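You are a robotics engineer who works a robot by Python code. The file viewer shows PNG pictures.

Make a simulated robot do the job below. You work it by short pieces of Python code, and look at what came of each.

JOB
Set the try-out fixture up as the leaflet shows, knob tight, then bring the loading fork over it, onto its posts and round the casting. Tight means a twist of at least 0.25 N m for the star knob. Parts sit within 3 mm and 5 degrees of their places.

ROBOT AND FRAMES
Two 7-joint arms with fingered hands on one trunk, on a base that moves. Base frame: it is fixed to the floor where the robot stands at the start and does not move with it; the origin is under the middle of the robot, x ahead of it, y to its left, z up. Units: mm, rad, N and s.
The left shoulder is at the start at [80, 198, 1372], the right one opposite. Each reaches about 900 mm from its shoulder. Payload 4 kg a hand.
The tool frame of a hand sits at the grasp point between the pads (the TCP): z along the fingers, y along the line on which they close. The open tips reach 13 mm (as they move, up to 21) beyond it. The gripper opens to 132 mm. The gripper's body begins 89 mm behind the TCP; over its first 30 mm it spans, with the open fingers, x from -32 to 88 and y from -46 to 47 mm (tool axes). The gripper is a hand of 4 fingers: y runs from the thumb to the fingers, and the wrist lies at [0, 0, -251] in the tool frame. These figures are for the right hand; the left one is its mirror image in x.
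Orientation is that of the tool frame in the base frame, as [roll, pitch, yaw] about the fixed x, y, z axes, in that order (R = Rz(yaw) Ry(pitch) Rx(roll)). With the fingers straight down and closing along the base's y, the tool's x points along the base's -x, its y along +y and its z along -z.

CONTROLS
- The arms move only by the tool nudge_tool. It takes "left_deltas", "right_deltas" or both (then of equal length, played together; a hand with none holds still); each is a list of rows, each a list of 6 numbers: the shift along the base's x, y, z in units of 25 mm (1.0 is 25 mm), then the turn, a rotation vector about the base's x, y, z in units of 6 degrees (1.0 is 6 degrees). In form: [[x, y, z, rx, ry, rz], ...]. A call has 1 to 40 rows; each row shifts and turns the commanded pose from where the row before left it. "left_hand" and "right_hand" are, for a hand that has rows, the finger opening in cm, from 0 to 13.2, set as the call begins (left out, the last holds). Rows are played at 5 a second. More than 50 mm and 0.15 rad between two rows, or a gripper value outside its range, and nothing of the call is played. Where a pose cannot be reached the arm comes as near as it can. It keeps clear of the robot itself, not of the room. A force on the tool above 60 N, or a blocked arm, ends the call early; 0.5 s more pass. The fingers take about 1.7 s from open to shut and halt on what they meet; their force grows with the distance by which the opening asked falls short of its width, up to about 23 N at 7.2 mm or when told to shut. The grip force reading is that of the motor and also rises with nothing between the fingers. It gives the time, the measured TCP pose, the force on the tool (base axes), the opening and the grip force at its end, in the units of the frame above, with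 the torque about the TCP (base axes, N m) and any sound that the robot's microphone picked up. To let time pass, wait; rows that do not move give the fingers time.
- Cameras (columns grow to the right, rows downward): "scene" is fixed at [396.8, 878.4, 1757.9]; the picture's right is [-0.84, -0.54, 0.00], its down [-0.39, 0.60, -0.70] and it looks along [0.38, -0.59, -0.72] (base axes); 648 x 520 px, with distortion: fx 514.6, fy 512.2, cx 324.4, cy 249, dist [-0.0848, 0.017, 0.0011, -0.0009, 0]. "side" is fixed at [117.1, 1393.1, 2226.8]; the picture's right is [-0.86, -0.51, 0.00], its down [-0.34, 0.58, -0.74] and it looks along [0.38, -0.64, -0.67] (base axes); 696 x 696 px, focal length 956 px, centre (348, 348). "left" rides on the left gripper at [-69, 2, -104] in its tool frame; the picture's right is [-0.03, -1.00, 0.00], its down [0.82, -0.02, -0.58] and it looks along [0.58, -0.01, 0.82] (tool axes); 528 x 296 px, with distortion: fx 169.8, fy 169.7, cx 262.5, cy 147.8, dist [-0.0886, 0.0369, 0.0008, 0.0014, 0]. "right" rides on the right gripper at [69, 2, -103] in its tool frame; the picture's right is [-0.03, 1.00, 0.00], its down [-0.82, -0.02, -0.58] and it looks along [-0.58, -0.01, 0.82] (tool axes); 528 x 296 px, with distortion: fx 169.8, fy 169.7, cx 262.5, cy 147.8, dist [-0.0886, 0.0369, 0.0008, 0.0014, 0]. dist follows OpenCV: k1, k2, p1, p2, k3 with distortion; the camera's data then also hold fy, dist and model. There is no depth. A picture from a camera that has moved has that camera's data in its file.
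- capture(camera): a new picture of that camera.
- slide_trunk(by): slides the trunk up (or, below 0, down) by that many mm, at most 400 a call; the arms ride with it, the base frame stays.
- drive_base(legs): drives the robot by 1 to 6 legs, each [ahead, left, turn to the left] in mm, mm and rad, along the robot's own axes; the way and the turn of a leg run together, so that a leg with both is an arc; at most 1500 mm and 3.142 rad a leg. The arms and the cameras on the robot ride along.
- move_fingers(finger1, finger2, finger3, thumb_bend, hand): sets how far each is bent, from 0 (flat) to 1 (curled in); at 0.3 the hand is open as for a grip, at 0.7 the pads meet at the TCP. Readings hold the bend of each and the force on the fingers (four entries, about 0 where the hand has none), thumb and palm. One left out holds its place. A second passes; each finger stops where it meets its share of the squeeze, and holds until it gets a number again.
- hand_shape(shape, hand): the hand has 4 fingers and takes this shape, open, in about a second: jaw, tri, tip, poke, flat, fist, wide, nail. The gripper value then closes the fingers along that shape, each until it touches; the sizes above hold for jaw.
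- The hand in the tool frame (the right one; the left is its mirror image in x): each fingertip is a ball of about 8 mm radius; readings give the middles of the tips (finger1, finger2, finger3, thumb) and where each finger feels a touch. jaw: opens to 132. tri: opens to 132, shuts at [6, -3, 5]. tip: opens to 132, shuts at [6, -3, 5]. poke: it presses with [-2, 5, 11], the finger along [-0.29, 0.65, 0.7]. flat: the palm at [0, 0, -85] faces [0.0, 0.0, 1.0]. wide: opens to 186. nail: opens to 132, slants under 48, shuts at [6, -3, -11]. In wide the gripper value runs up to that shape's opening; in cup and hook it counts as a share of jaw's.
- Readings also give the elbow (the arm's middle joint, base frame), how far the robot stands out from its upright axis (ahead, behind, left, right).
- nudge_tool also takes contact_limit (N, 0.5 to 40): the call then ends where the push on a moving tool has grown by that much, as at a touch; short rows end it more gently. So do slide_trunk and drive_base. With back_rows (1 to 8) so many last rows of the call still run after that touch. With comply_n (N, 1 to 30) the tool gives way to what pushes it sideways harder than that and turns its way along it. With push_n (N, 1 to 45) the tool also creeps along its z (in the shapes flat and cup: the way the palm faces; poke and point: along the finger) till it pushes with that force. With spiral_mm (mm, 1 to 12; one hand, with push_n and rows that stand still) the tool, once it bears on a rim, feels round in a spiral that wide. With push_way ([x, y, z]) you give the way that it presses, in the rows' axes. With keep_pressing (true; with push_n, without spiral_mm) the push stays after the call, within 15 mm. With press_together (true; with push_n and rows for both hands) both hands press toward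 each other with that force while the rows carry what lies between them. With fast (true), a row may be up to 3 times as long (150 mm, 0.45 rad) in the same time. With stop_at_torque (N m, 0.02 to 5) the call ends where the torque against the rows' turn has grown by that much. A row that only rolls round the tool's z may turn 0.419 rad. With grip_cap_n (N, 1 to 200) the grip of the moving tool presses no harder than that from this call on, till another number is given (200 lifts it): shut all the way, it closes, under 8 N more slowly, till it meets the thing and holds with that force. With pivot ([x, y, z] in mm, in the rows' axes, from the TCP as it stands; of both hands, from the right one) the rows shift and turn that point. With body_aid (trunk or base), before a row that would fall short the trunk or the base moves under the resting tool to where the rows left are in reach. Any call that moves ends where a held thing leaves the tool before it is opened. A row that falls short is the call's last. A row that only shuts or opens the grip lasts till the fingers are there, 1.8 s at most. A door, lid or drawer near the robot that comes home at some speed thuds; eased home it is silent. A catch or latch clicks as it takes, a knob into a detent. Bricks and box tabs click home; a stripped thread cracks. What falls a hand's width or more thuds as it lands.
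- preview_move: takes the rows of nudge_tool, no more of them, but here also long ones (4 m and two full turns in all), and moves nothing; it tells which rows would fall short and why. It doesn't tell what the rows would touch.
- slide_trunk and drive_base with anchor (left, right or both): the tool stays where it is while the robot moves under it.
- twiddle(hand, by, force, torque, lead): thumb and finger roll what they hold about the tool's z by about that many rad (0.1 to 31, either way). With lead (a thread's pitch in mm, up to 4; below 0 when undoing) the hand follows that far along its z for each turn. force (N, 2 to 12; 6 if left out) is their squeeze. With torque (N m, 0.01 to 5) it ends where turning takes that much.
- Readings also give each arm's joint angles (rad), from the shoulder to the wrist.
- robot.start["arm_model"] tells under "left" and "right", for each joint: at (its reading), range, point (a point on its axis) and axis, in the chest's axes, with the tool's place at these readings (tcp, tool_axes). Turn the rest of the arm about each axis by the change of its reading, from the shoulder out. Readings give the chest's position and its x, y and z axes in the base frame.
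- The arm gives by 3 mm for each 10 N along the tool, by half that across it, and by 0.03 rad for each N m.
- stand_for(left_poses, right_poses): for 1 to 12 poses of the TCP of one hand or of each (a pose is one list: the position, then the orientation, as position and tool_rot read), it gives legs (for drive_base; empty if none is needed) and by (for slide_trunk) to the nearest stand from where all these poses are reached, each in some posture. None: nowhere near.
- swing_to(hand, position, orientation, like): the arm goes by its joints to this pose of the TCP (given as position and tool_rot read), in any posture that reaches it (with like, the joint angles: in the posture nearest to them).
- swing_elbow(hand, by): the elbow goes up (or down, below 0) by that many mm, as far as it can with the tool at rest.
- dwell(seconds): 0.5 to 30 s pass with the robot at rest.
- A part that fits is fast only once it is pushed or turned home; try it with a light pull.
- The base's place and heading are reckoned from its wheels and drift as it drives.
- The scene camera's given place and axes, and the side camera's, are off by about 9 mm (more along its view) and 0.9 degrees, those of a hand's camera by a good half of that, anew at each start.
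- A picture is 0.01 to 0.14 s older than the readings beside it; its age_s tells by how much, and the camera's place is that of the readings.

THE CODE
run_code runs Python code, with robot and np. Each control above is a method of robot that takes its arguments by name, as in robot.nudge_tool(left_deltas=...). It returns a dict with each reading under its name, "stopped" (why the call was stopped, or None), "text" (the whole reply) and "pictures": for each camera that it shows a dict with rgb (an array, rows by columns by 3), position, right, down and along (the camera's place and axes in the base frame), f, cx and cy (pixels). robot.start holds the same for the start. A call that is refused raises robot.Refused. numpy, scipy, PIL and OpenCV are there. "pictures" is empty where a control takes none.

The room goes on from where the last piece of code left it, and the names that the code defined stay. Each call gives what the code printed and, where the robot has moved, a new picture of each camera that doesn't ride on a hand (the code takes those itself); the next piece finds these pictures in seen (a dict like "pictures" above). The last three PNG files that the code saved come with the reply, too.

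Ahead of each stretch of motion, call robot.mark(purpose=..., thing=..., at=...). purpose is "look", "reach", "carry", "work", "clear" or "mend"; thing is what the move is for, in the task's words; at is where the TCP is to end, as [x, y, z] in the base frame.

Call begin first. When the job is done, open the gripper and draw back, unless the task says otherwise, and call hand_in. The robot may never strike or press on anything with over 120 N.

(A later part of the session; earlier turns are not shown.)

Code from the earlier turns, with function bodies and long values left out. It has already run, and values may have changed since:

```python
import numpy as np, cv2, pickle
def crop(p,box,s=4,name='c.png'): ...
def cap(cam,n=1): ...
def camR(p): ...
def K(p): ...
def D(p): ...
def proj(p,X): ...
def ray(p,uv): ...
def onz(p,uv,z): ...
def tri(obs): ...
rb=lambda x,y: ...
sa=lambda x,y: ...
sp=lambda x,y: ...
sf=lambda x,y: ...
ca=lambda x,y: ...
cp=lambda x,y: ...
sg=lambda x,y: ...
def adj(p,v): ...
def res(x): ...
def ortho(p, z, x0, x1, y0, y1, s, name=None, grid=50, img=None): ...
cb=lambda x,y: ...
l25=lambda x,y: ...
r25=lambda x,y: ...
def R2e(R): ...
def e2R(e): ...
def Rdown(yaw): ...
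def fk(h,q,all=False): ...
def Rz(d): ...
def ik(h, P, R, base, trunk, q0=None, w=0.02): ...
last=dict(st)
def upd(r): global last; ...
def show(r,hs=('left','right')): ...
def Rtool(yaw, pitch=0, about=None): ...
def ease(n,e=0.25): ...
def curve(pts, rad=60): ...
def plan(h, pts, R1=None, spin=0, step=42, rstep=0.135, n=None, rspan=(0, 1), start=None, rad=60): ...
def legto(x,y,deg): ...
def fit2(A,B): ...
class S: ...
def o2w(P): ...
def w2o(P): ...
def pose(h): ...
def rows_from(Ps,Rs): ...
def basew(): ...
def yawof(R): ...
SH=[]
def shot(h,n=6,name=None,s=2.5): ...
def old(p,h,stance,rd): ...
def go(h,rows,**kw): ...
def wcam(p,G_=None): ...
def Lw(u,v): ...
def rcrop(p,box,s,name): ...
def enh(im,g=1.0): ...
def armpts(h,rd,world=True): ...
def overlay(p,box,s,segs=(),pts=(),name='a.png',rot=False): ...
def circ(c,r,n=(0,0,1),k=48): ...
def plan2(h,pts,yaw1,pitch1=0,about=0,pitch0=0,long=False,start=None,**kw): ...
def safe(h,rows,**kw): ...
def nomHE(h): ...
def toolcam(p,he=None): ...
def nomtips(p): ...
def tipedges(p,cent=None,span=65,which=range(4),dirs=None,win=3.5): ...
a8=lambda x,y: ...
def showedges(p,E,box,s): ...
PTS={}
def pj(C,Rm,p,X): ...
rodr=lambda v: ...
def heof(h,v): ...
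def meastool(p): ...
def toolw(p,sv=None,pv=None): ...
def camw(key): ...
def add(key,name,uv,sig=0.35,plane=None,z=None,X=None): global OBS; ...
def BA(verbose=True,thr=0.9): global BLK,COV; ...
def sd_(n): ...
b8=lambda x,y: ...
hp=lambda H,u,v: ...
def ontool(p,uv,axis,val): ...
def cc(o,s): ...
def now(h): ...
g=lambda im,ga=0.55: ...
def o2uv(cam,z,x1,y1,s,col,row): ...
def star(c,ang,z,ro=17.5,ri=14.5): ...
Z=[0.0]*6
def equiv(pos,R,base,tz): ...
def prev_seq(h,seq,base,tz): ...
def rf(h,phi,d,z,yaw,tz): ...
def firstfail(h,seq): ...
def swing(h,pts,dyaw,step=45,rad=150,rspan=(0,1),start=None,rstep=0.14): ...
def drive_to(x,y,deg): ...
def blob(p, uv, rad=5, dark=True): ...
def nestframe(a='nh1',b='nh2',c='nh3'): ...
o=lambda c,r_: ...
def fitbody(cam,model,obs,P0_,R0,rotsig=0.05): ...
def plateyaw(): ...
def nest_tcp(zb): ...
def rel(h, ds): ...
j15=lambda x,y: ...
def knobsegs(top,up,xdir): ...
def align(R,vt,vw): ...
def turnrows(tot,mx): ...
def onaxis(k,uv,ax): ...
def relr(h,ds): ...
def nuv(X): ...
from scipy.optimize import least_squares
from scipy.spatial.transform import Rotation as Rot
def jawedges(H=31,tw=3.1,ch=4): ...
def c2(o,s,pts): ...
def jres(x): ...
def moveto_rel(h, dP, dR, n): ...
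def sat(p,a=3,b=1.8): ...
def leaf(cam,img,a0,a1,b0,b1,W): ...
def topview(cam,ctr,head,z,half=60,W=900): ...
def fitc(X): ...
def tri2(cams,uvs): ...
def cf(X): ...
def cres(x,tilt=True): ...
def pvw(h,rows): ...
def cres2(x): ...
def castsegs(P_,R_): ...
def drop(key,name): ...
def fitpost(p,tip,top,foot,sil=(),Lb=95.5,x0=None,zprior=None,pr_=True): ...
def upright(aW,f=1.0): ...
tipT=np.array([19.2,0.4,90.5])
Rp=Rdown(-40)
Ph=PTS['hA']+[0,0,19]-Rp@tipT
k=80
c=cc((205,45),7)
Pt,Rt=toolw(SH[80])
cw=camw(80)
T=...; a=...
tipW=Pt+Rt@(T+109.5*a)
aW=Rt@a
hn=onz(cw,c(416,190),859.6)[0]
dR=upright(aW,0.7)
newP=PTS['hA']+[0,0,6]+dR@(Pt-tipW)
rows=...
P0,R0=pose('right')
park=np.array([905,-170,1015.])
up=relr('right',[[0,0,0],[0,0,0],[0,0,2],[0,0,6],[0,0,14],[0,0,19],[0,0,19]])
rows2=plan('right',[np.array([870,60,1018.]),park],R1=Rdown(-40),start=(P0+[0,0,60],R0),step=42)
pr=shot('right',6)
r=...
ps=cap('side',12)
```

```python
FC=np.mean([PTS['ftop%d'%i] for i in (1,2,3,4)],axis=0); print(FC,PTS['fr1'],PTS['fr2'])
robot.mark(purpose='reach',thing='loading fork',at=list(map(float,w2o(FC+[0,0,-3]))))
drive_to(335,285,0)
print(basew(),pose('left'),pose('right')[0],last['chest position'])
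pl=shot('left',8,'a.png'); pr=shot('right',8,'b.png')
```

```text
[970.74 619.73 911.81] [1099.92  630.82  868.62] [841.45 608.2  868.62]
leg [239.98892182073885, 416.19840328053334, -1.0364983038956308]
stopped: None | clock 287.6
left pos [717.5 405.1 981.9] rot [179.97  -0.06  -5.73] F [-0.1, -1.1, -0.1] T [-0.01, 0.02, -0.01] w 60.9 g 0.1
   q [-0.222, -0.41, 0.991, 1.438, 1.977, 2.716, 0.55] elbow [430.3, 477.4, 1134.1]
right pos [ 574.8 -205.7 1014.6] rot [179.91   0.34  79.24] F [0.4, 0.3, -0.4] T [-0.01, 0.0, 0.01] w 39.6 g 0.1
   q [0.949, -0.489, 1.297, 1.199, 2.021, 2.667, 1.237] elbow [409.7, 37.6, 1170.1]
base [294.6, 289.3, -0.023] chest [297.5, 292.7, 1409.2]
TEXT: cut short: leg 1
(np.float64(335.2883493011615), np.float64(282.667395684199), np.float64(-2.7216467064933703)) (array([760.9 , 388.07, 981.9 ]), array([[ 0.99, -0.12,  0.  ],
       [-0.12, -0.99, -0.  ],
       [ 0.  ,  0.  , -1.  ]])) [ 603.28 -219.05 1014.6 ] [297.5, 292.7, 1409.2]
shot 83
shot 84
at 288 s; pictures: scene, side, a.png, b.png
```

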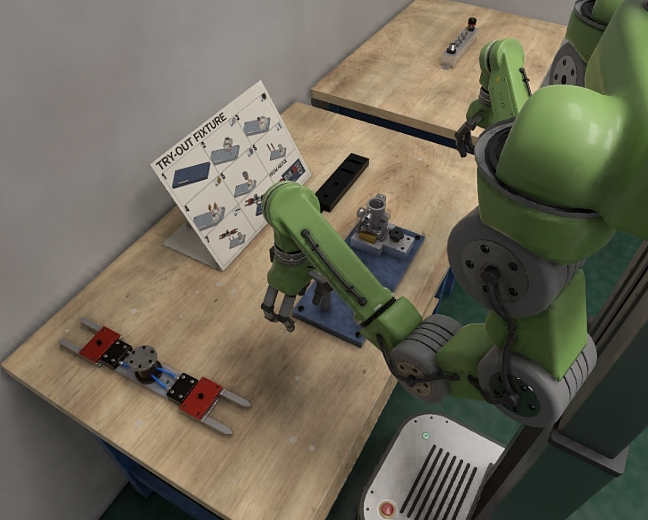

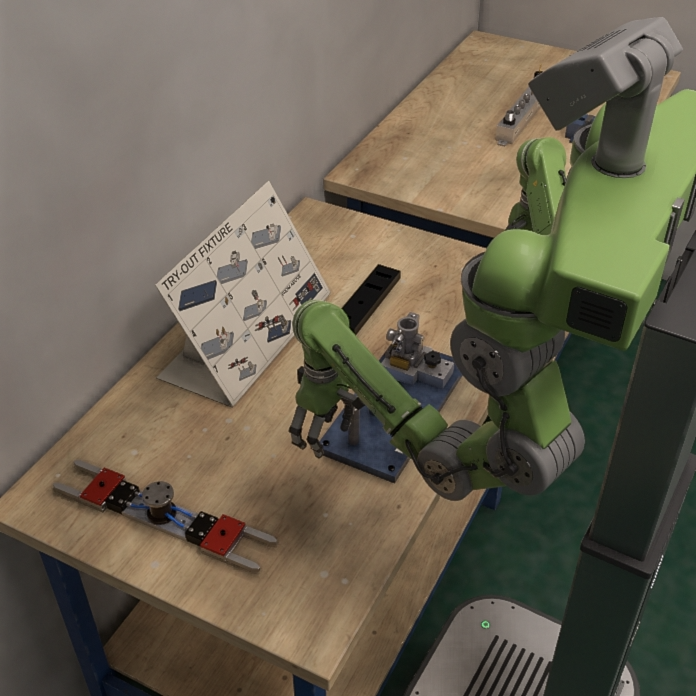

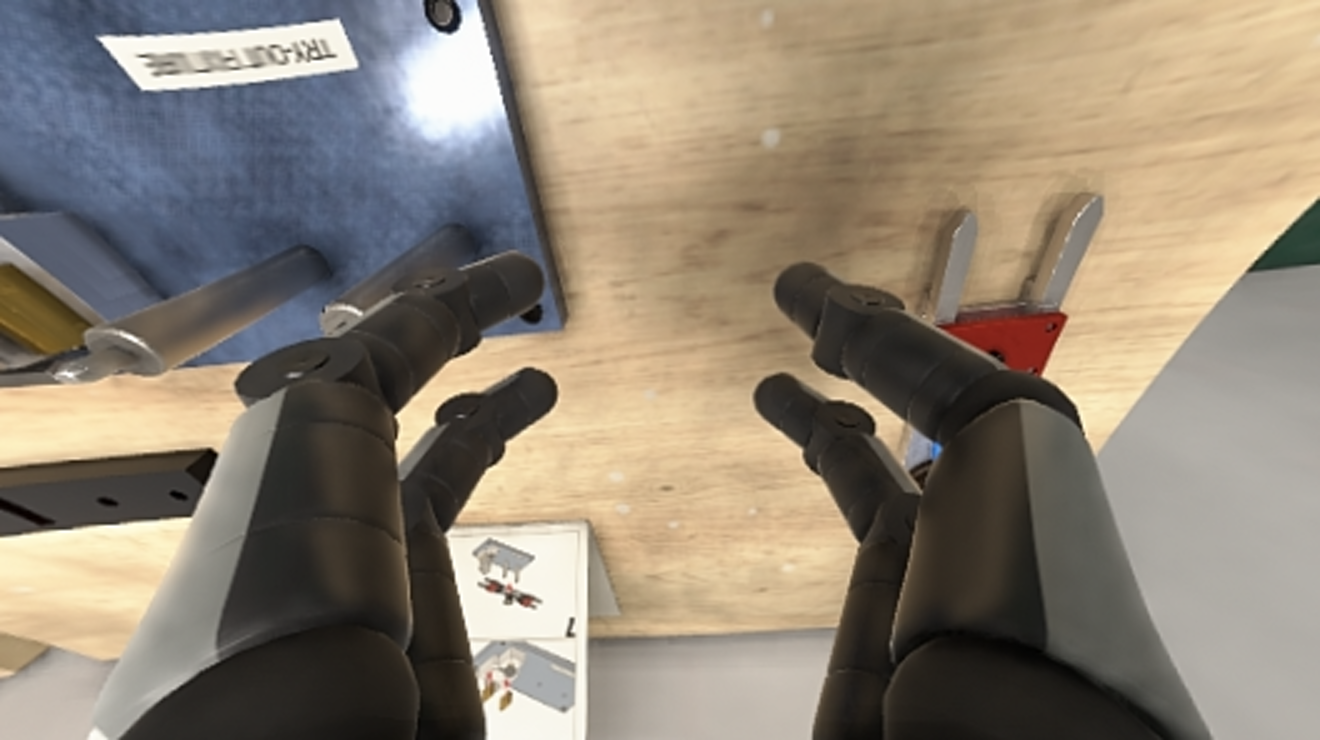

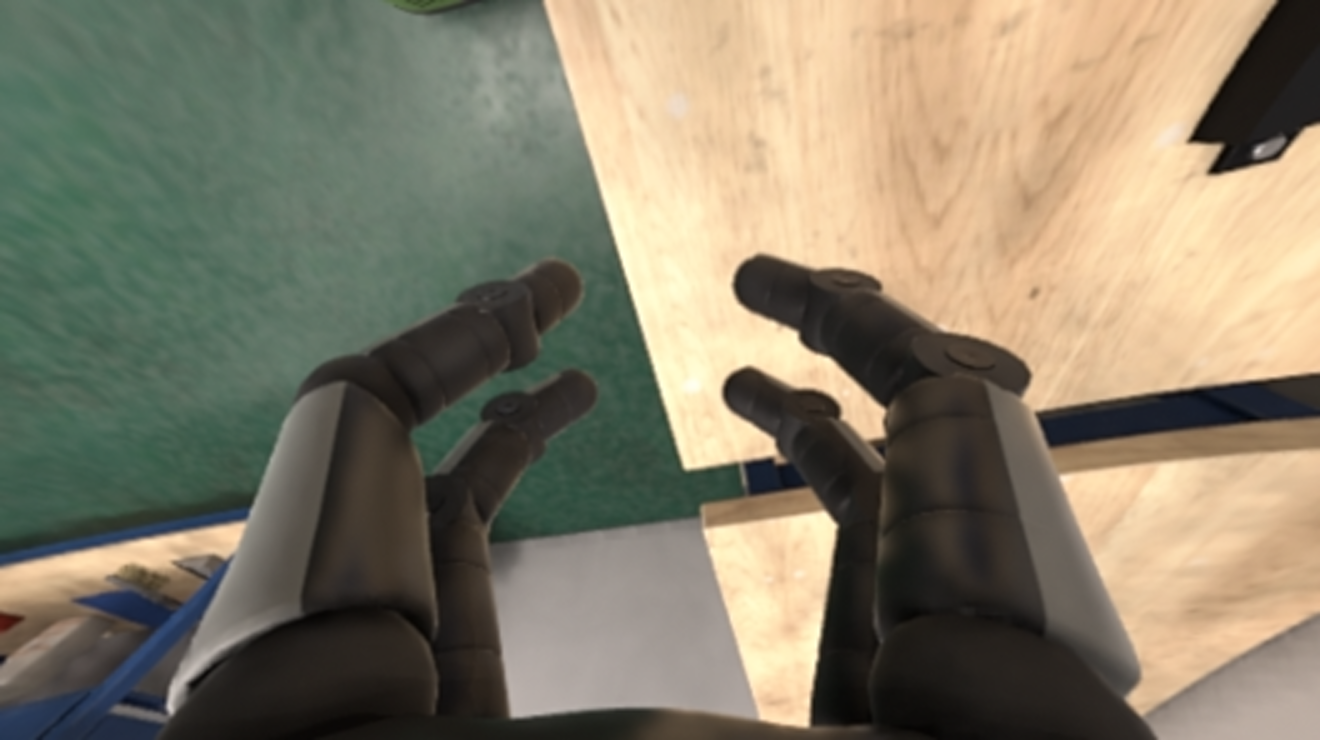

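```python
for n_,uv in [('lab1',(338,18)),('lab2',(359,67)),('lab3',(141,90)),('lab4',(96,36)),('b2',(443,11)),('pc1',(553,330)),('s12',(771,137))]:
    print(n_,(proj(camw(83),PTS[n_][None])[0]*2.5+.75).round(),uv); add(83,n_,l25(*uv),0.5)
for n_,uv in [('s1',(678,104)),('s18',(1170,135)),('k1',(1035,291)),('s17',(692,385))]:
    print(n_,(proj(camw(84),PTS[n_][None])[0]*2.5+.75).round(),uv)
BA(True); print(basew())
for n_,uv in [('s1',(678,104)),('s18',(1170,135)),('k1',(1035,291)),('s17',(692,385))]:
    print(n_,(proj(camw(84),PTS[n_][None])[0]*2.5+.75).round(),uv)
for n_ in ['s3','s4','s5','s6','s7','L3','fr2']: print(n_,(proj(camw(83),PTS[n_][None])[0]*2.5+.75).round())
```

```text
lab1 [370.  12.] (338, 18)
lab2 [390.  60.] (359, 67)
lab3 [183.  99.] (141, 90)
lab4 [140.  48.] (96, 36)
b2 [471.  -3.] (443, 11)
pc1 [596. 321.] (553, 330)
s12 [808. 114.] (771, 137)
s1 [715.  69.] (678, 104)
s18 [1284.   50.] (1170, 135)
k1 [1092.  253.] (1035, 291)
s17 [731. 367.] (692, 385)
it 4 cost 443.4 nobs 467 tip r,dz [ 8.36 -0.12]
left [ 6.32 -2.18  5.66] [-0.68 -0.32  0.2 ] sd [0.28 0.19 0.44] [0.06 0.09 0.05]
right [-4.47 -0.18  3.39] [ 0.58  0.08 -0.28] sd [0.25 0.2  0.46] [0.05 0.06 0.05]
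stance [ 45.81 -13.47   1.24] planes {'t': 839.6, 'n': 867.6, 'p': 859.7, 'b': 861.1, 'L': 1104.6, 'f': 911.7, 'r': 868.6, 'o': 973.3, 'red': 863.2, 'knz': 865.5, 'pn': 887.8, 'rk': 863.6, 'jt': 887.4}
outliers [(6, 'r1d', [0.9, -0.3]), (7, 'r1d', [-1.1, -0.5]), (8, 'kn2', [1.0, -1.2]), (14, 'L3', [-1.1, -1.5]), (15, 's16', [-0.5, 0.9]), (15, 'J1n', [-0.4, -1.0]), (18, 's16', [1.0, 0.4]), (20, 'Pnw1', [-1.1, -0.3]), (20, 'Pnw4', [0.7, -0.9]), (43, 'pc1', [-0.8, 0.5]), (66, 'b4', [0.7, 0.7]), (68, 'b4', [0.7, 0.9]), (80, 'pc4', [-0.8, 0.8]), (83, 'pc1', [3.3, -0.3])]
(np.float64(334.073983983265), np.float64(282.1424351946487), np.float64(-0.07591078047020572))
s1 [685. 106.] (678, 104)
s18 [1177.  133.] (1170, 135)
k1 [1039.  293.] (1035, 291)
s17 [698. 385.] (692, 385)
s3 [623. 508.]
s4 [674. 525.]
s5 [617. 477.]
s6 [788. 567.]
s7 [753. 511.]
L3 [586. 521.]
fr2 [996. 359.]
at 288 s; pictures: none, as the robot has not moved
```

```python
drop(83,'pc1')
for n_,uv in [('s3',(622,509)),('s4',(673,524)),('s5',(616,476)),('s6',(789,568)),('s7',(752,511)),('fr2',(996,358))]: add(83,n_,l25(*uv),0.6)
for n_,uv in [('s1',(678,104)),('s18',(1170,135)),('k1',(1035,291)),('s17',(692,385))]: add(84,n_,l25(*uv),0.8)
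BA(False); print(basew())
FC=np.mean([PTS['ftop%d'%i] for i in (1,2,3,4)],axis=0)
rows=plan('left',[np.r_[FC[:2],972.]],R1=Rdown(185),step=42)
print(pvw('left',rows+rel('left',[[0,0,-66]])))
robot.mark(purpose='reach',thing='loading fork',at=list(map(float,w2o(FC+[0,0,-3]))))
r=safe('left',rows,left_hand=7.2)
pl=shot('left',10,'a.png'); crop(pl,(190,0,340,190),5,'b.png')
```

```text
(np.float64(335.0213755024472), np.float64(280.58756035855083), np.float64(0.05828099825456534))
every row is in reach
9 rows
stopped: None | clock 290.6
left pos [937.6 608.7 970.9] rot [179.97  -0.06   3.32] F [-0.2, 0.5, 0.2] T [0.02, 0.02, 0.03] w 71.5 g 0.1
   q [0.239, 0.646, 0.33, 0.756, 2.4, 2.143, 0.674] elbow [634.3, 544.6, 1208.9]
base [294.7, 289.4, -0.023] chest [298.0, 292.6, 1409.2]
TEXT: left joints allow a turn about the tool's z of: [3.84, -2.269]
world [970.17 615.34 970.9 ] yaw -175.3 z-axis [0.001, -0.0005, -1.0]
shot 85
at 291 s; pictures: scene, side, a.png, b.png
```

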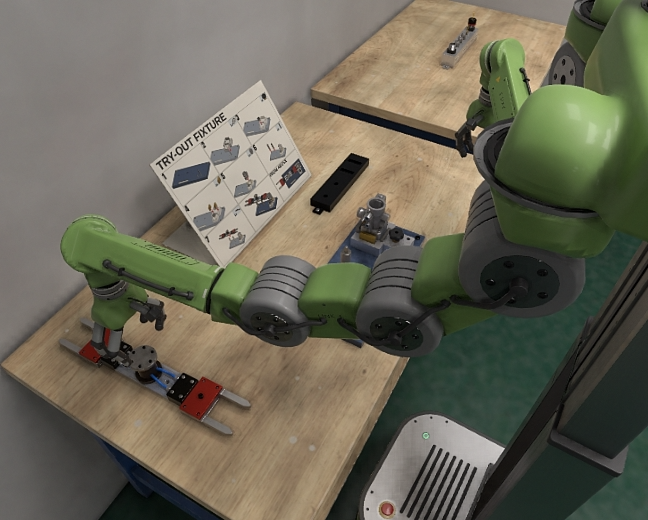

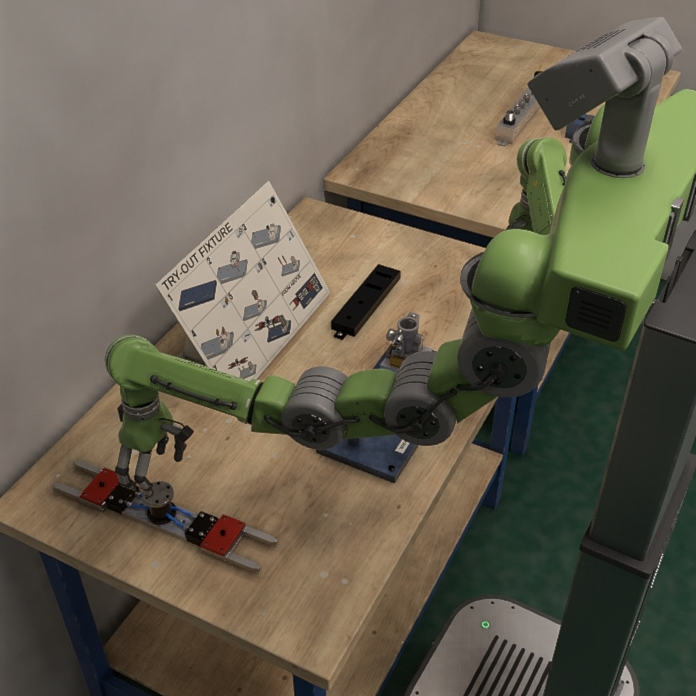

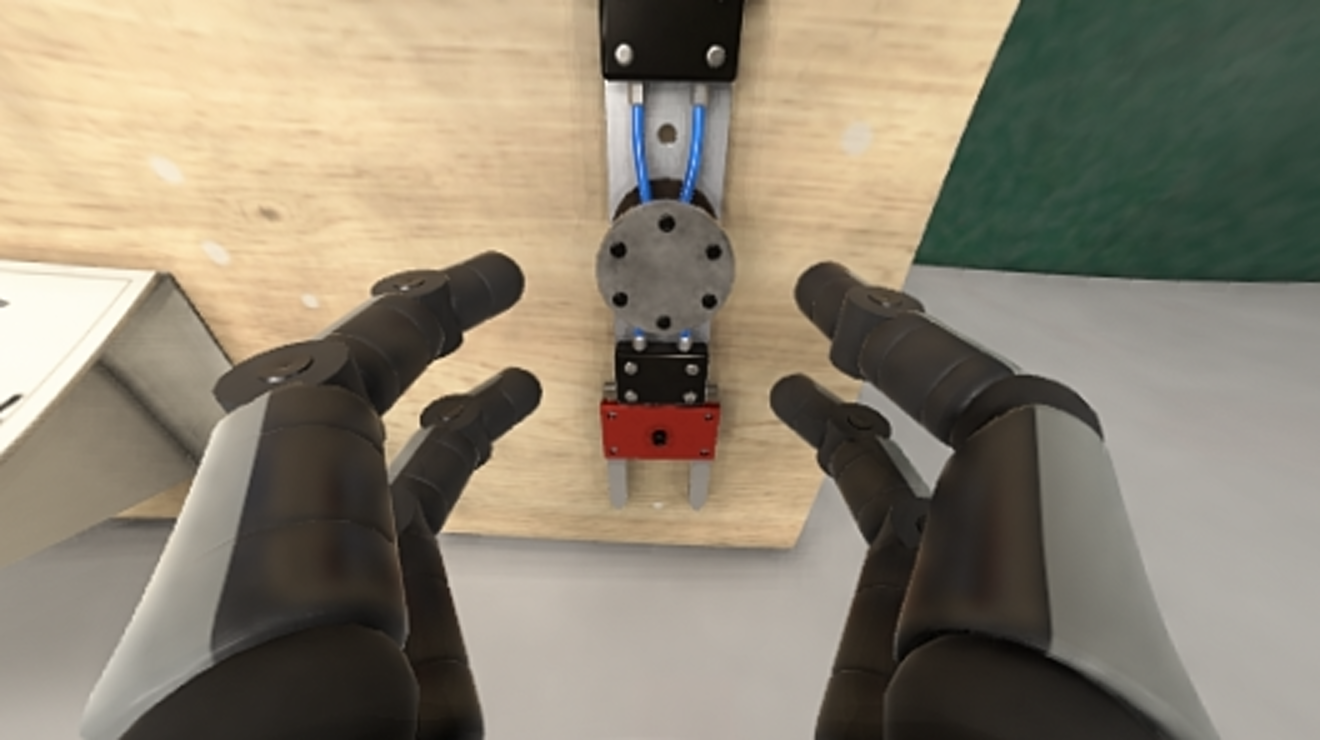

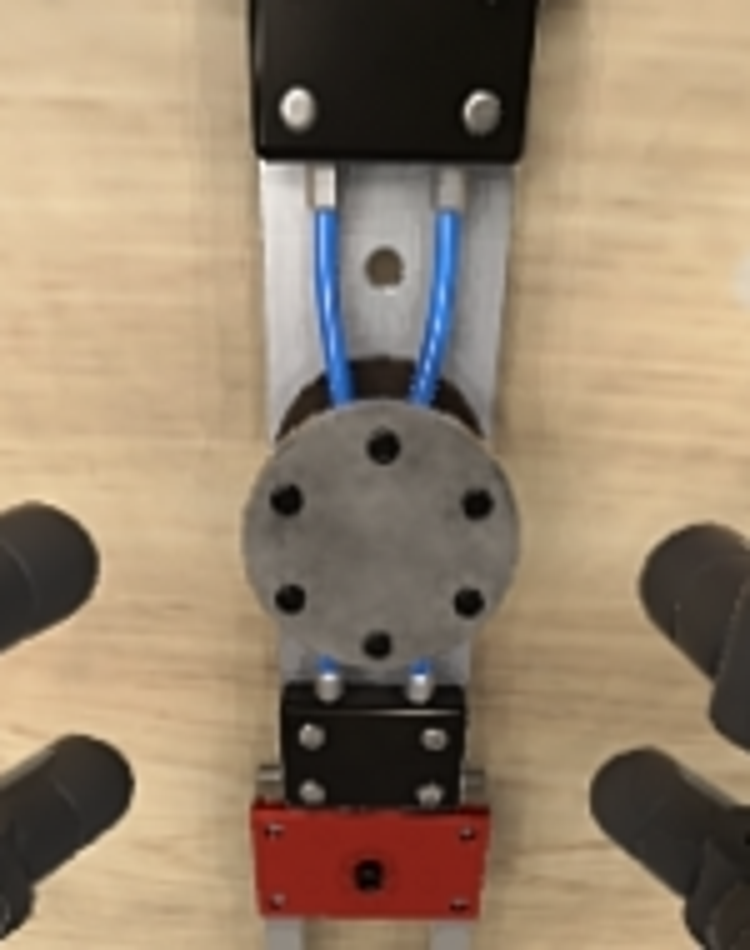

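```python
k=85; c=cc((190,0),5); qf=cc((40,440),5); psF=ps
for n_,uv in [('ftop3',(286,500)),('ftop1',(289,598)),('ftop2',(478,503)),('ftop4',(469,602))]:
    b=blob(pl,c(*uv),4,True); add(k,n_,b,0.3)
add(k,'fr1',c(369,875),0.5); add(k,'s9',l25(856,139),0.8); add(k,'L3',l25(158,272),0.8); add(k,'s8',l25(657,505),0.8); add(k,'s5',l25(165,169),0.8); add(k,'s3',l25(216,252),0.8); add(k,'s4',l25(310,301),0.8)
BA(True); Pt,Rt=toolw(SH[85]); print(Pt,yawof(Rt)); cw=camw(85); cs=camw('side')
FC=np.mean([PTS['ftop%d'%i] for i in (1,2,3,4)],axis=0); FC[2]=839.6
fy=np.degrees(np.arctan2(*(PTS['fr1']-PTS['fr2'])[1::-1])); print(FC,fy)
def ff(X): return ((np.asarray(X).reshape(-1,3)-FC)@Rz(fy)).round(1)
for nm,a,b in [('hole',c(383,267),qf(714,407)),('scrA',c(298,107),qf(811,376)),('scrB',c(482,112),qf(756,448)),('fb0',c(384,447),qf(638,283)),('fb3',c(377,644),qf(539,242)),
               ('farscr',c(312,736),qf(461,238)),('farscr2',c(434,738),qf(404,307)),('tipL',l25(617,509),qf(170,112)),('tipR',l25(697,511),qf(68,228))]:
    X,e=tri2([cw,cs],[a,b]); print(nm,ff(X),round(e,1))
for n_ in ['fr1','fr2','r1a','r1b','r1c','r1d']: print(n_,ff(PTS[n_]))
X=onz(cw,[c(*u) for u in [(242,540),(522,540),(383,400),(380,670),(283,443),(481,443)]],911.7); print('flange',fitc(X))
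for zz in (847,849,851,853): print(zz,'hole',ff(onz(cw,[c(364,267),c(403,267),c(383,247),c(383,287)],zz)).tolist(),'plate',ff(onz(cw,[c(263,200),c(514,200)],zz)).tolist())
for zz in (853,857,861): print(zz,'prongs',ff(onz(cw,[l25(609,470),l25(627,470),l25(690,470),l25(710,470)],zz)).tolist())
crop(pl,(225,150,305,215),12,'a.png'); crop(psF,(130,470,190,535),14,'b.png'); crop(psF,(185,500,285,580),10,'c.png')
```

```text
it 4 cost 447.6 nobs 487 tip r,dz [ 8.36 -0.12]
left [ 6.27 -2.16  5.66] [-0.66 -0.3   0.24] sd [0.26 0.18 0.44] [0.05 0.08 0.05]
right [-4.48 -0.18  3.4 ] [ 0.56  0.07 -0.27] sd [0.25 0.2  0.46] [0.04 0.06 0.05]
stance [ 47.4  -16.23   1.43] planes {'t': 839.6, 'n': 867.6, 'p': 859.7, 'b': 861.1, 'L': 1104.4, 'f': 911.0, 'r': 868.6, 'o': 973.3, 'red': 863.2, 'knz': 865.5, 'pn': 887.8, 'rk': 863.6, 'jt': 887.4}
outliers [(6, 'r1d', [0.8, -0.3]), (7, 'r1d', [-1.1, -0.5]), (8, 'kn2', [1.0, -1.2]), (14, 'L3', [-1.2, -1.6]), (15, 's16', [-0.5, 0.8]), (15, 'J1n', [-0.4, -1.0]), (18, 's16', [1.0, 0.4]), (20, 'Pnw1', [-1.1, -0.3]), (20, 'Pnw4', [0.7, -0.9]), (43, 'pc1', [-0.8, 0.6]), (66, 'b4', [0.7, 0.7]), (68, 'b4', [0.7, 0.9]), (80, 'pc4', [-0.8, 0.8]), (85, 'L3', [1.3, 0.3])]
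[969.5  616.33 971.21] -175.20257954470952
[971.29 619.08 839.6 ] 4.9709951774983585
hole [[-45.1  -0.3  13.5]] 0.4
scrA [[-75.3 -18.5  26.4]] 0.4
scrB [[-75.1  17.5  27.2]] 0.4
fb0 [[-20.7  -0.1  70.3]] 0.3
fb3 [[20.6 -0.1 71.3]] 0.1
farscr [[ 74.4 -17.4  27.9]] 0.1
farscr2 [[74.8 17.9 27. ]] 0.2
tipL [[220.1 -30.9  15.6]] 1.7
tipR [[217.7  33.   17.4]] 1.9
fr1 [[129.    0.2  29. ]]
fr2 [[-130.5    0.2   29. ]]
r1a [[153.1 -38.2  23.6]]
r1b [[151.8  38.6  23.6]]
r1c [[104.8  38.6  23.6]]
r1d [[106.1 -38.1  23.7]]
flange (array([969.88, 619.11]), np.float64(27.42634031524568))
847 hole [[-44.8, -4.9, 7.4], [-45.0, 4.2, 7.4], [-49.1, -0.6, 7.4], [-40.6, -0.3, 7.4]] plate [[-58.3, -27.9, 7.4], [-59.3, 28.5, 7.4]]
849 hole [[-45.0, -4.9, 9.4], [-45.1, 4.1, 9.4], [-49.2, -0.6, 9.4], [-40.8, -0.4, 9.4]] plate [[-58.3, -27.7, 9.4], [-59.4, 28.2, 9.4]]
851 hole [[-45.1, -4.9, 11.4], [-45.3, 4.1, 11.4], [-49.4, -0.6, 11.4], [-41.0, -0.4, 11.4]] plate [[-58.4, -27.5, 11.4], [-59.4, 27.9, 11.4]]
853 hole [[-45.3, -4.8, 13.4], [-45.5, 4.0, 13.4], [-49.5, -0.7, 13.4], [-41.2, -0.4, 13.4]] plate [[-58.4, -27.3, 13.4], [-59.5, 27.7, 13.4]]
853 prongs [[178.5, -36.5, 13.4], [177.9, -23.0, 13.4], [176.4, 24.1, 13.4], [176.0, 39.0, 13.4]]
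857 prongs [[173.9, -35.9, 17.4], [173.4, -22.6, 17.4], [171.9, 23.6, 17.4], [171.5, 38.2, 17.4]]
861 prongs [[169.4, -35.2, 21.4], [168.9, -22.2, 21.4], [167.4, 23.1, 21.4], [167.1, 37.4, 21.4]]
at 291 s; pictures: a.png, b.png, c.png
```

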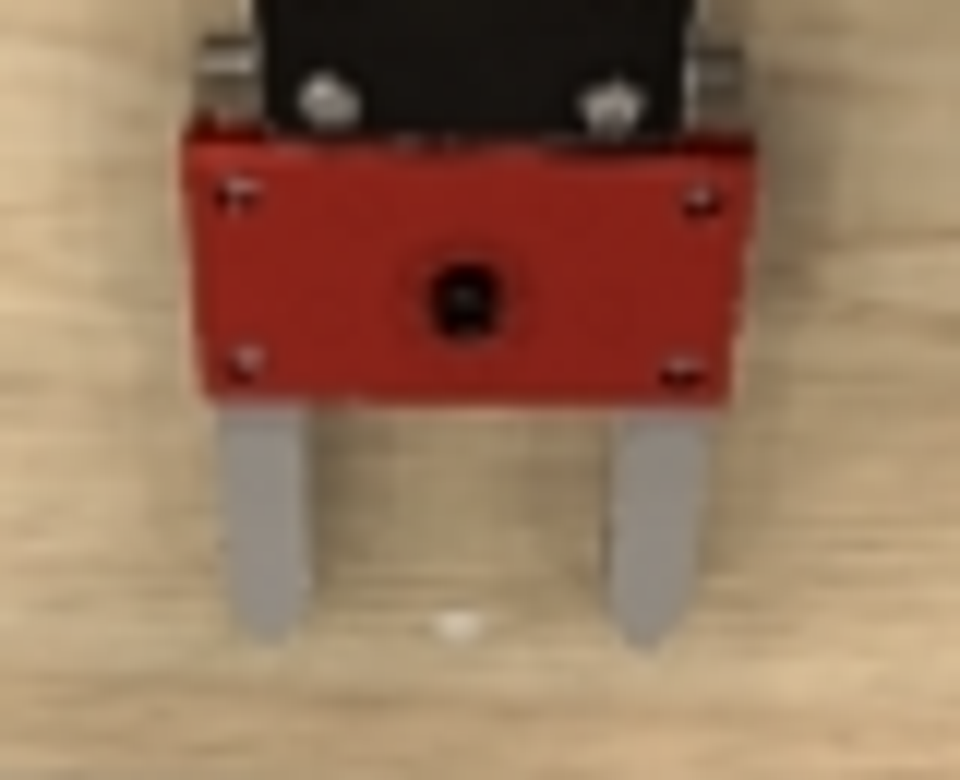

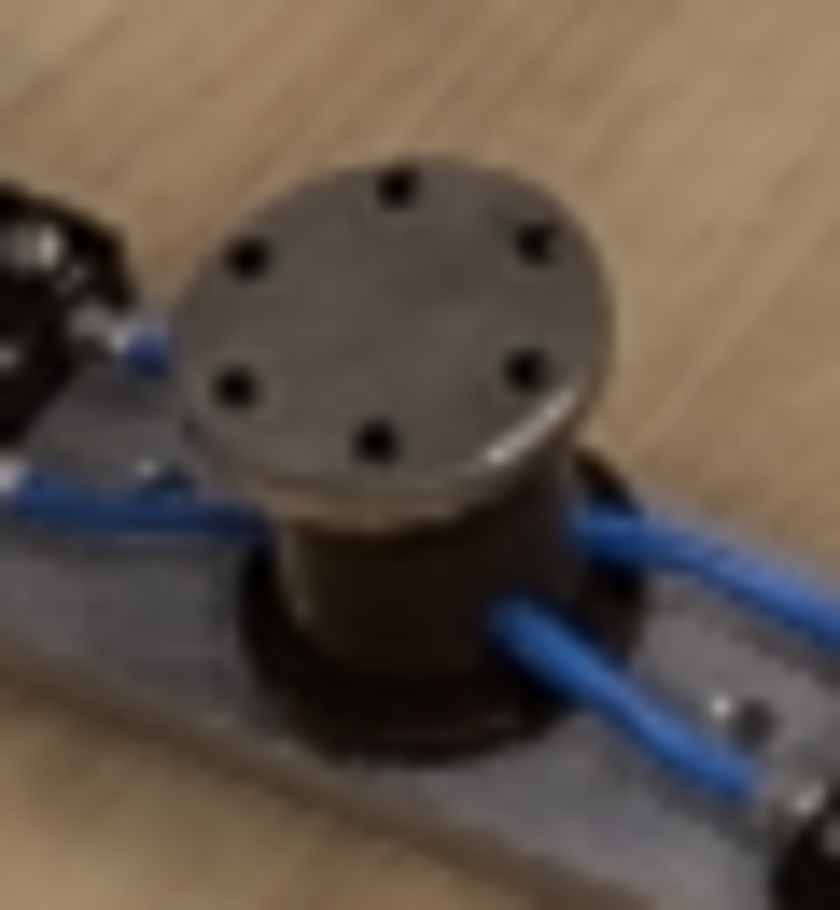

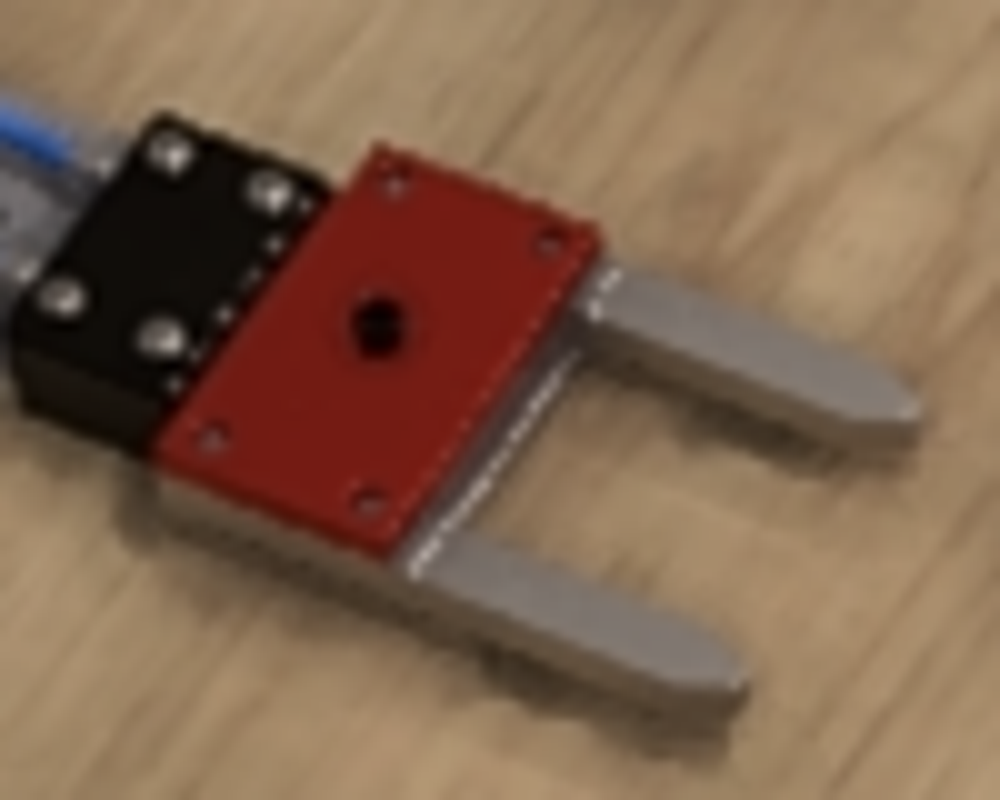

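```python
FM={'hole':[-45,0,11],'holeF':[45,0,11],'scrA':[-75,-18,27],'scrB':[-75,18,27],'scrC':[75,-18,27],'scrD':[75,18,27],'fr1':[129.5,0,29],'fr2':[-129.5,0,29],
    'r1a':[153,-38.3,23.6],'r1b':[153,38.3,23.6],'r1c':[105.5,38.3,23.6],'r1d':[105.5,-38.3,23.6],'tipL':[220,-30.5,16],'tipR':[220,30.5,16]}
for i,an in enumerate([180,120,60,0,300,240]): FM['fb%d'%i]=[20.7*np.cos(np.radians(an)),20.7*np.sin(np.radians(an)),71.2]
FM={k_:np.array(v,float) for k_,v in FM.items()}
print({k_:(proj(cw,(FC+Rz(fy)@v)[None])[0]).round(1).tolist() for k_,v in FM.items() if k_ in ('hole','fb0','fb1','fb3','scrA','scrC','fr1','tipL')})
print([np.round(u,1).tolist() for u in (c(383,267),c(384,447),c(478,503),c(377,644),c(298,107),c(312,736),c(369,875),l25(617,509))])
d=np.r_[FC[:2]-[0.3,0],894.8]-Pt; print(d)
w=np.array([6,12,15,15,13,10,6.]); w=w/w.sum()*d[2]
rows=relr('left',[[d[0]*.5,d[1]*.5,w[0],0.1],[d[0]*.5,d[1]*.5,w[1],0.1]]+[[0,0,x] for x in w[2:]])
r=safe('left',rows)
pl=shot('left',10,'a.png'); crop(pl,(180,20,350,260),4,'b.png')
```

```text
{'hole': [266.6, 53.2], 'scrA': [249.4, 21.0], 'scrC': [251.6, 146.7], 'fr1': [263.3, 175.2], 'tipL': [247.2, 202.7], 'fb0': [266.4, 89.0], 'fb1': [284.8, 100.4], 'fb3': [265.1, 128.6]}
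[[266.2, 53.0], [266.4, 89.0], [285.2, 100.2], [265.0, 128.4], [249.2, 21.0], [252.0, 146.8], [263.4, 174.6], [246.5, 203.3]]
[  1.49   2.75 -76.41]
7 rows
stopped: None | clock 292.5
left pos [940.2 613.1 896.3] rot [-179.97   -0.06    3.9 ] F [0.4, -0.3, 1.0] T [0.02, 0.02, -0.04] w 71.5 g 0.1
   q [0.244, 0.773, 0.094, 0.649, 2.566, 1.831, 0.84] elbow [639.1, 548.7, 1200.5]
base [294.7, 289.4, -0.023] chest [298.4, 291.2, 1403.9]
TEXT: left joints allow a turn about the tool's z of: [3.84, -2.094]
world [971.95 620.22 896.3 ] yaw -174.67 z-axis [0.0009, 0.0007, -1.0]
shot 86
at 293 s; pictures: scene, side, a.png, b.png
```

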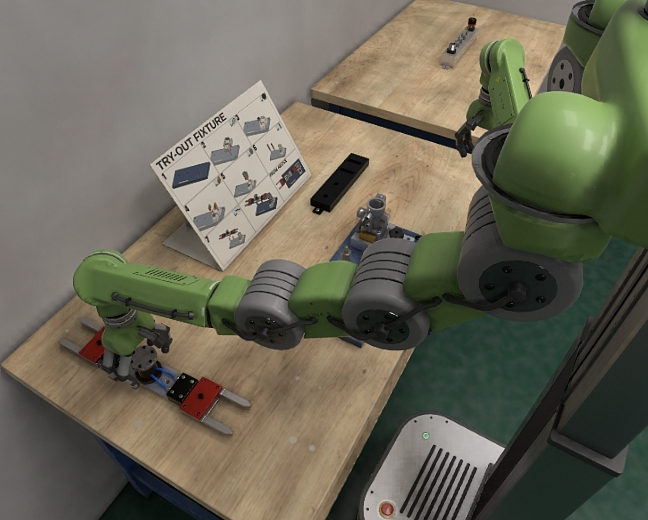

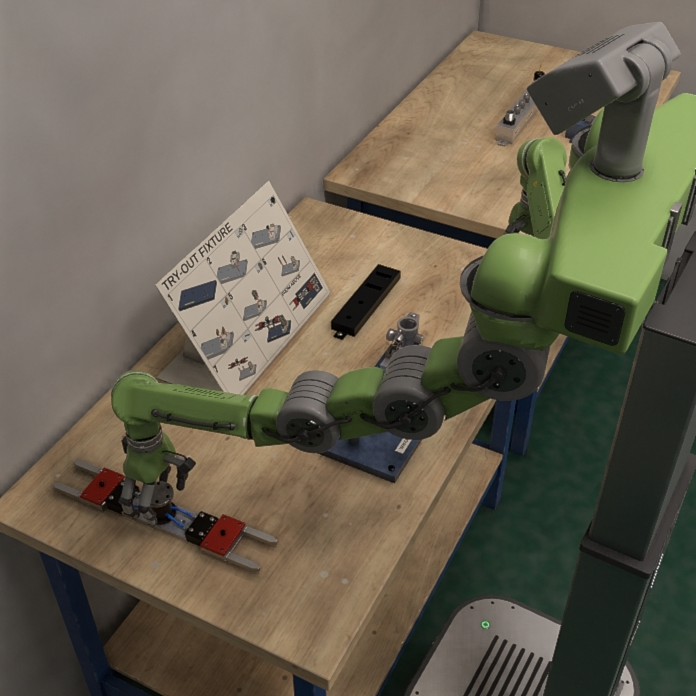

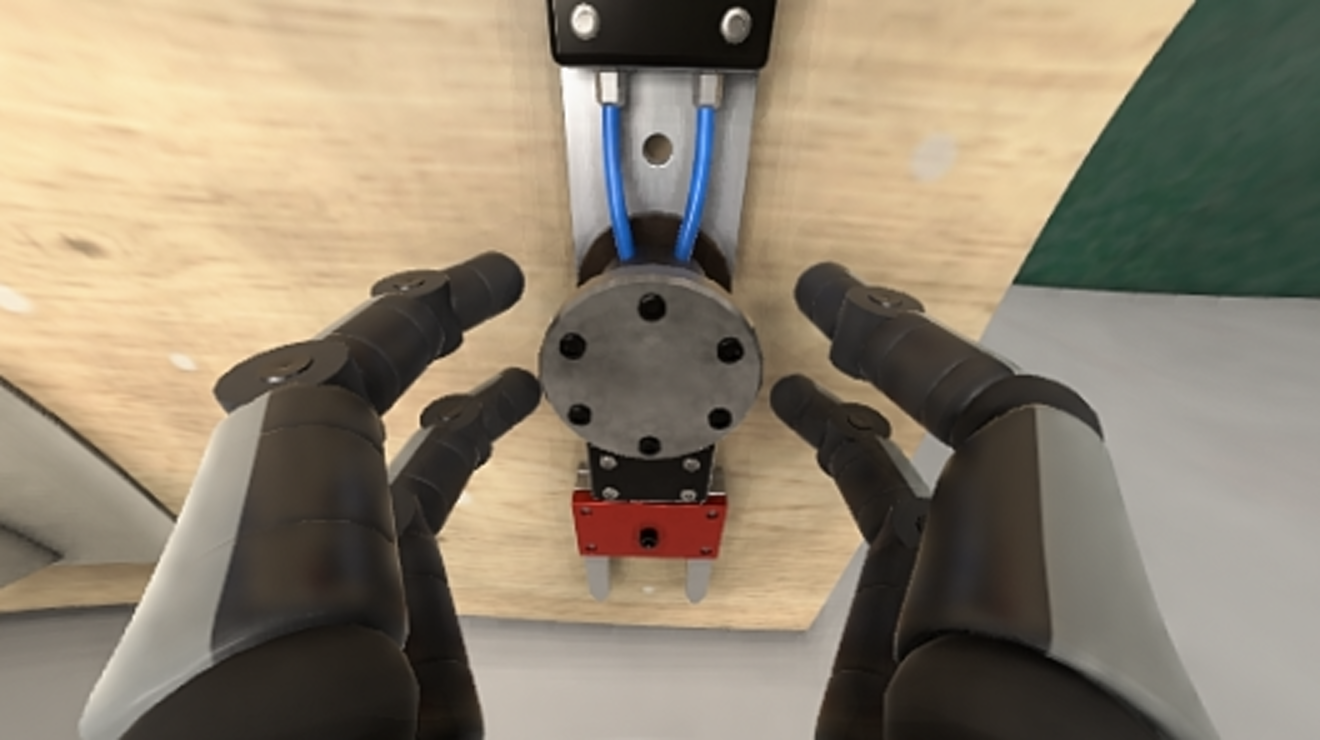

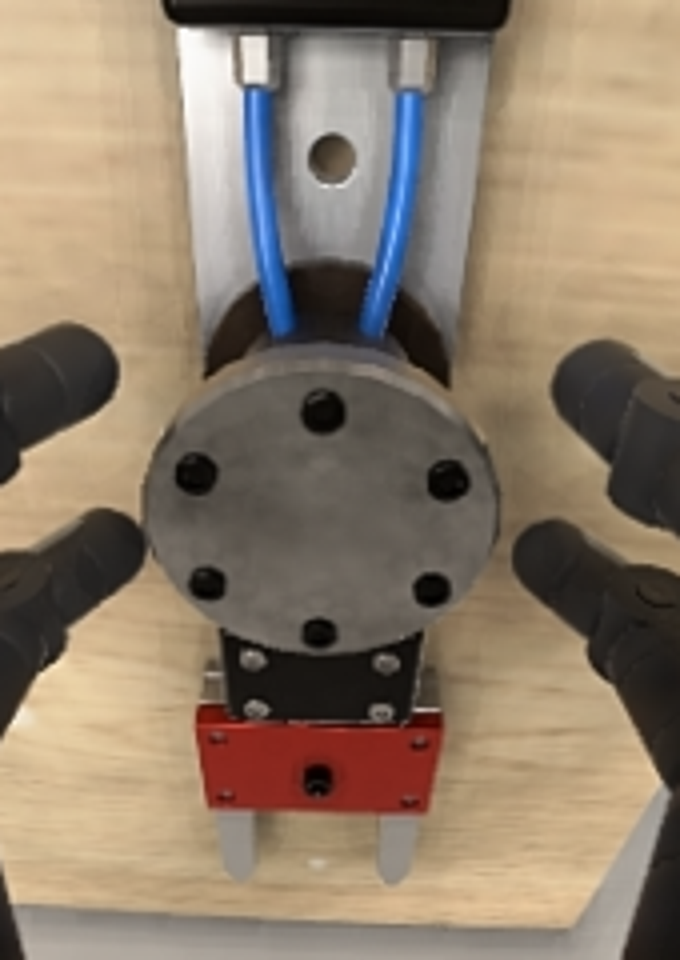

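```python
c=cc((180,20),4)
U86={'fb0':l25(651,307),'fb1':l25(730,349),'fb2':l25(719,418),'fb3':l25(649,445),'fb4':l25(579,413),'fb5':l25(572,346),'hole':c(332,158),'scrA':l25(585,20),'scrB':l25(735,24),
     'scrC':c(253,659),'scrD':c(386,663),'fr1':c(318,780),'r1a':c(208,809),'r1b':c(429,814),'tipL':c(240,883),'tipR':c(394,885)}
def fitfork(cam,U,x0=None,extra=(),sig=0.4,pr_=True):
    def res(x):
        R_=Rot.from_rotvec(x[3:]).as_matrix()@x0[1]
        o=list(((proj(cam,np.array([x[:3]+R_@FM[n_] for n_ in U]))-np.array(list(U.values())))/sig).ravel())
        for cam2,n_,uv,sg in extra: o+=list((proj(cam2,(x[:3]+R_@FM[n_])[None])[0]-uv)/sg)
        return np.array(o)
    s=least_squares(res,np.r_[x0[0],0,0,0],x_scale=[1,1,1,.01,.01,.01])
    if pr_: print('res',s.fun.round(1),'sd',(np.sqrt(np.diag(np.linalg.inv(s.jac.T@s.jac)))*[1,1,1,57,57,57]).round(2))
    return s.x[:3],Rot.from_rotvec(s.x[3:]).as_matrix()@x0[1]
for n_,m_ in [('fb5','ftop3'),('fb4','ftop1'),('fb1','ftop2'),('fb2','ftop4'),('fr1','fr1'),('r1a','r1a'),('r1b','r1b')]: add(86,m_,U86[n_],0.5)
add(86,'s9',l25(933,158),1.0); add(86,'s8',l25(648,589),0.8); add(86,'s4',l25(182,362),0.8)
BA(False); Pt,Rt=toolw(SH[86]); cw=camw(86)
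Pf,Rf=fitfork(cw,U86,(FC,Rz(fy)))
print(Pf,Rot.from_matrix(Rf).as_euler('xyz',degrees=True),'flange top in tool',Rt.T@(Pf+Rf@[0,0,71.2]-Pt))
```

```text
res [ 0.3 -0.7 -1.3  0.4  0.1 -0.2 -0.1  0.1  0.8  1.1  0.6 -0.7 -0.   0.1 -0.3 -0.  -0.1 -0.2  0.4  0.   0.9 -0.3  0.1  3.1 -1.1 -1.1  0.2 -0.6  1.7 -0.9 -2.1  0.2] sd [0.12 0.16 0.17 0.16 0.08 0.06]
[971.49 618.72 839.62] [ 0.07 -0.31  5.21] flange top in tool [ -1.14   1.48 -14.46]
at 293 s; pictures: none, as the robot has not moved
```

```python
d=Rt@np.array([-1.0,1.3,2.3])
r=go('left',relr('left',[list(d)])+[Z]*10,left_hand=0,grip_cap_n=200)
print(last['left_finger forces'],last['left_fingertips'],last['left_touch'])
pl=shot('left',10,'a.png'); crop(pl,(180,20,350,260),4,'b.png')
```

```text
stopped: None | clock 295.8
left pos [938.5 613.8 891.4] rot [179.28  -0.17   3.72] F [1.9, -0.8, -3.0] T [-0.38, -0.17, -0.13] w 23.0 g 23.0
   q [0.248, 0.757, 0.098, 0.661, 2.578, 1.829, 0.834] elbow [639.5, 547.6, 1197.9]
base [294.7, 289.4, -0.023] chest [300.8, 293.3, 1402.8]
TEXT: left joints allow a turn about the tool's z of: [3.84, -2.094]
world [970.45 620.78 891.4 ] yaw -174.86 z-axis [0.0041, -0.0123, -0.9999]
[25.7, 21.1, 20.7, 0.1, 22.0, 0.1] [[-17.9, 14.4, 4.0], [18.4, 14.5, 4.2], [18.0, -13.9, 4.3], [-19.2, -17.8, 2.8]] [[-15.6, 12.3, 5.0], [14.7, 12.0, 3.0], [14.1, -11.0, 5.7], [-16.6, -21.8, -10.7]]
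shot 87
at 296 s; pictures: scene, side, a.png, b.png
```

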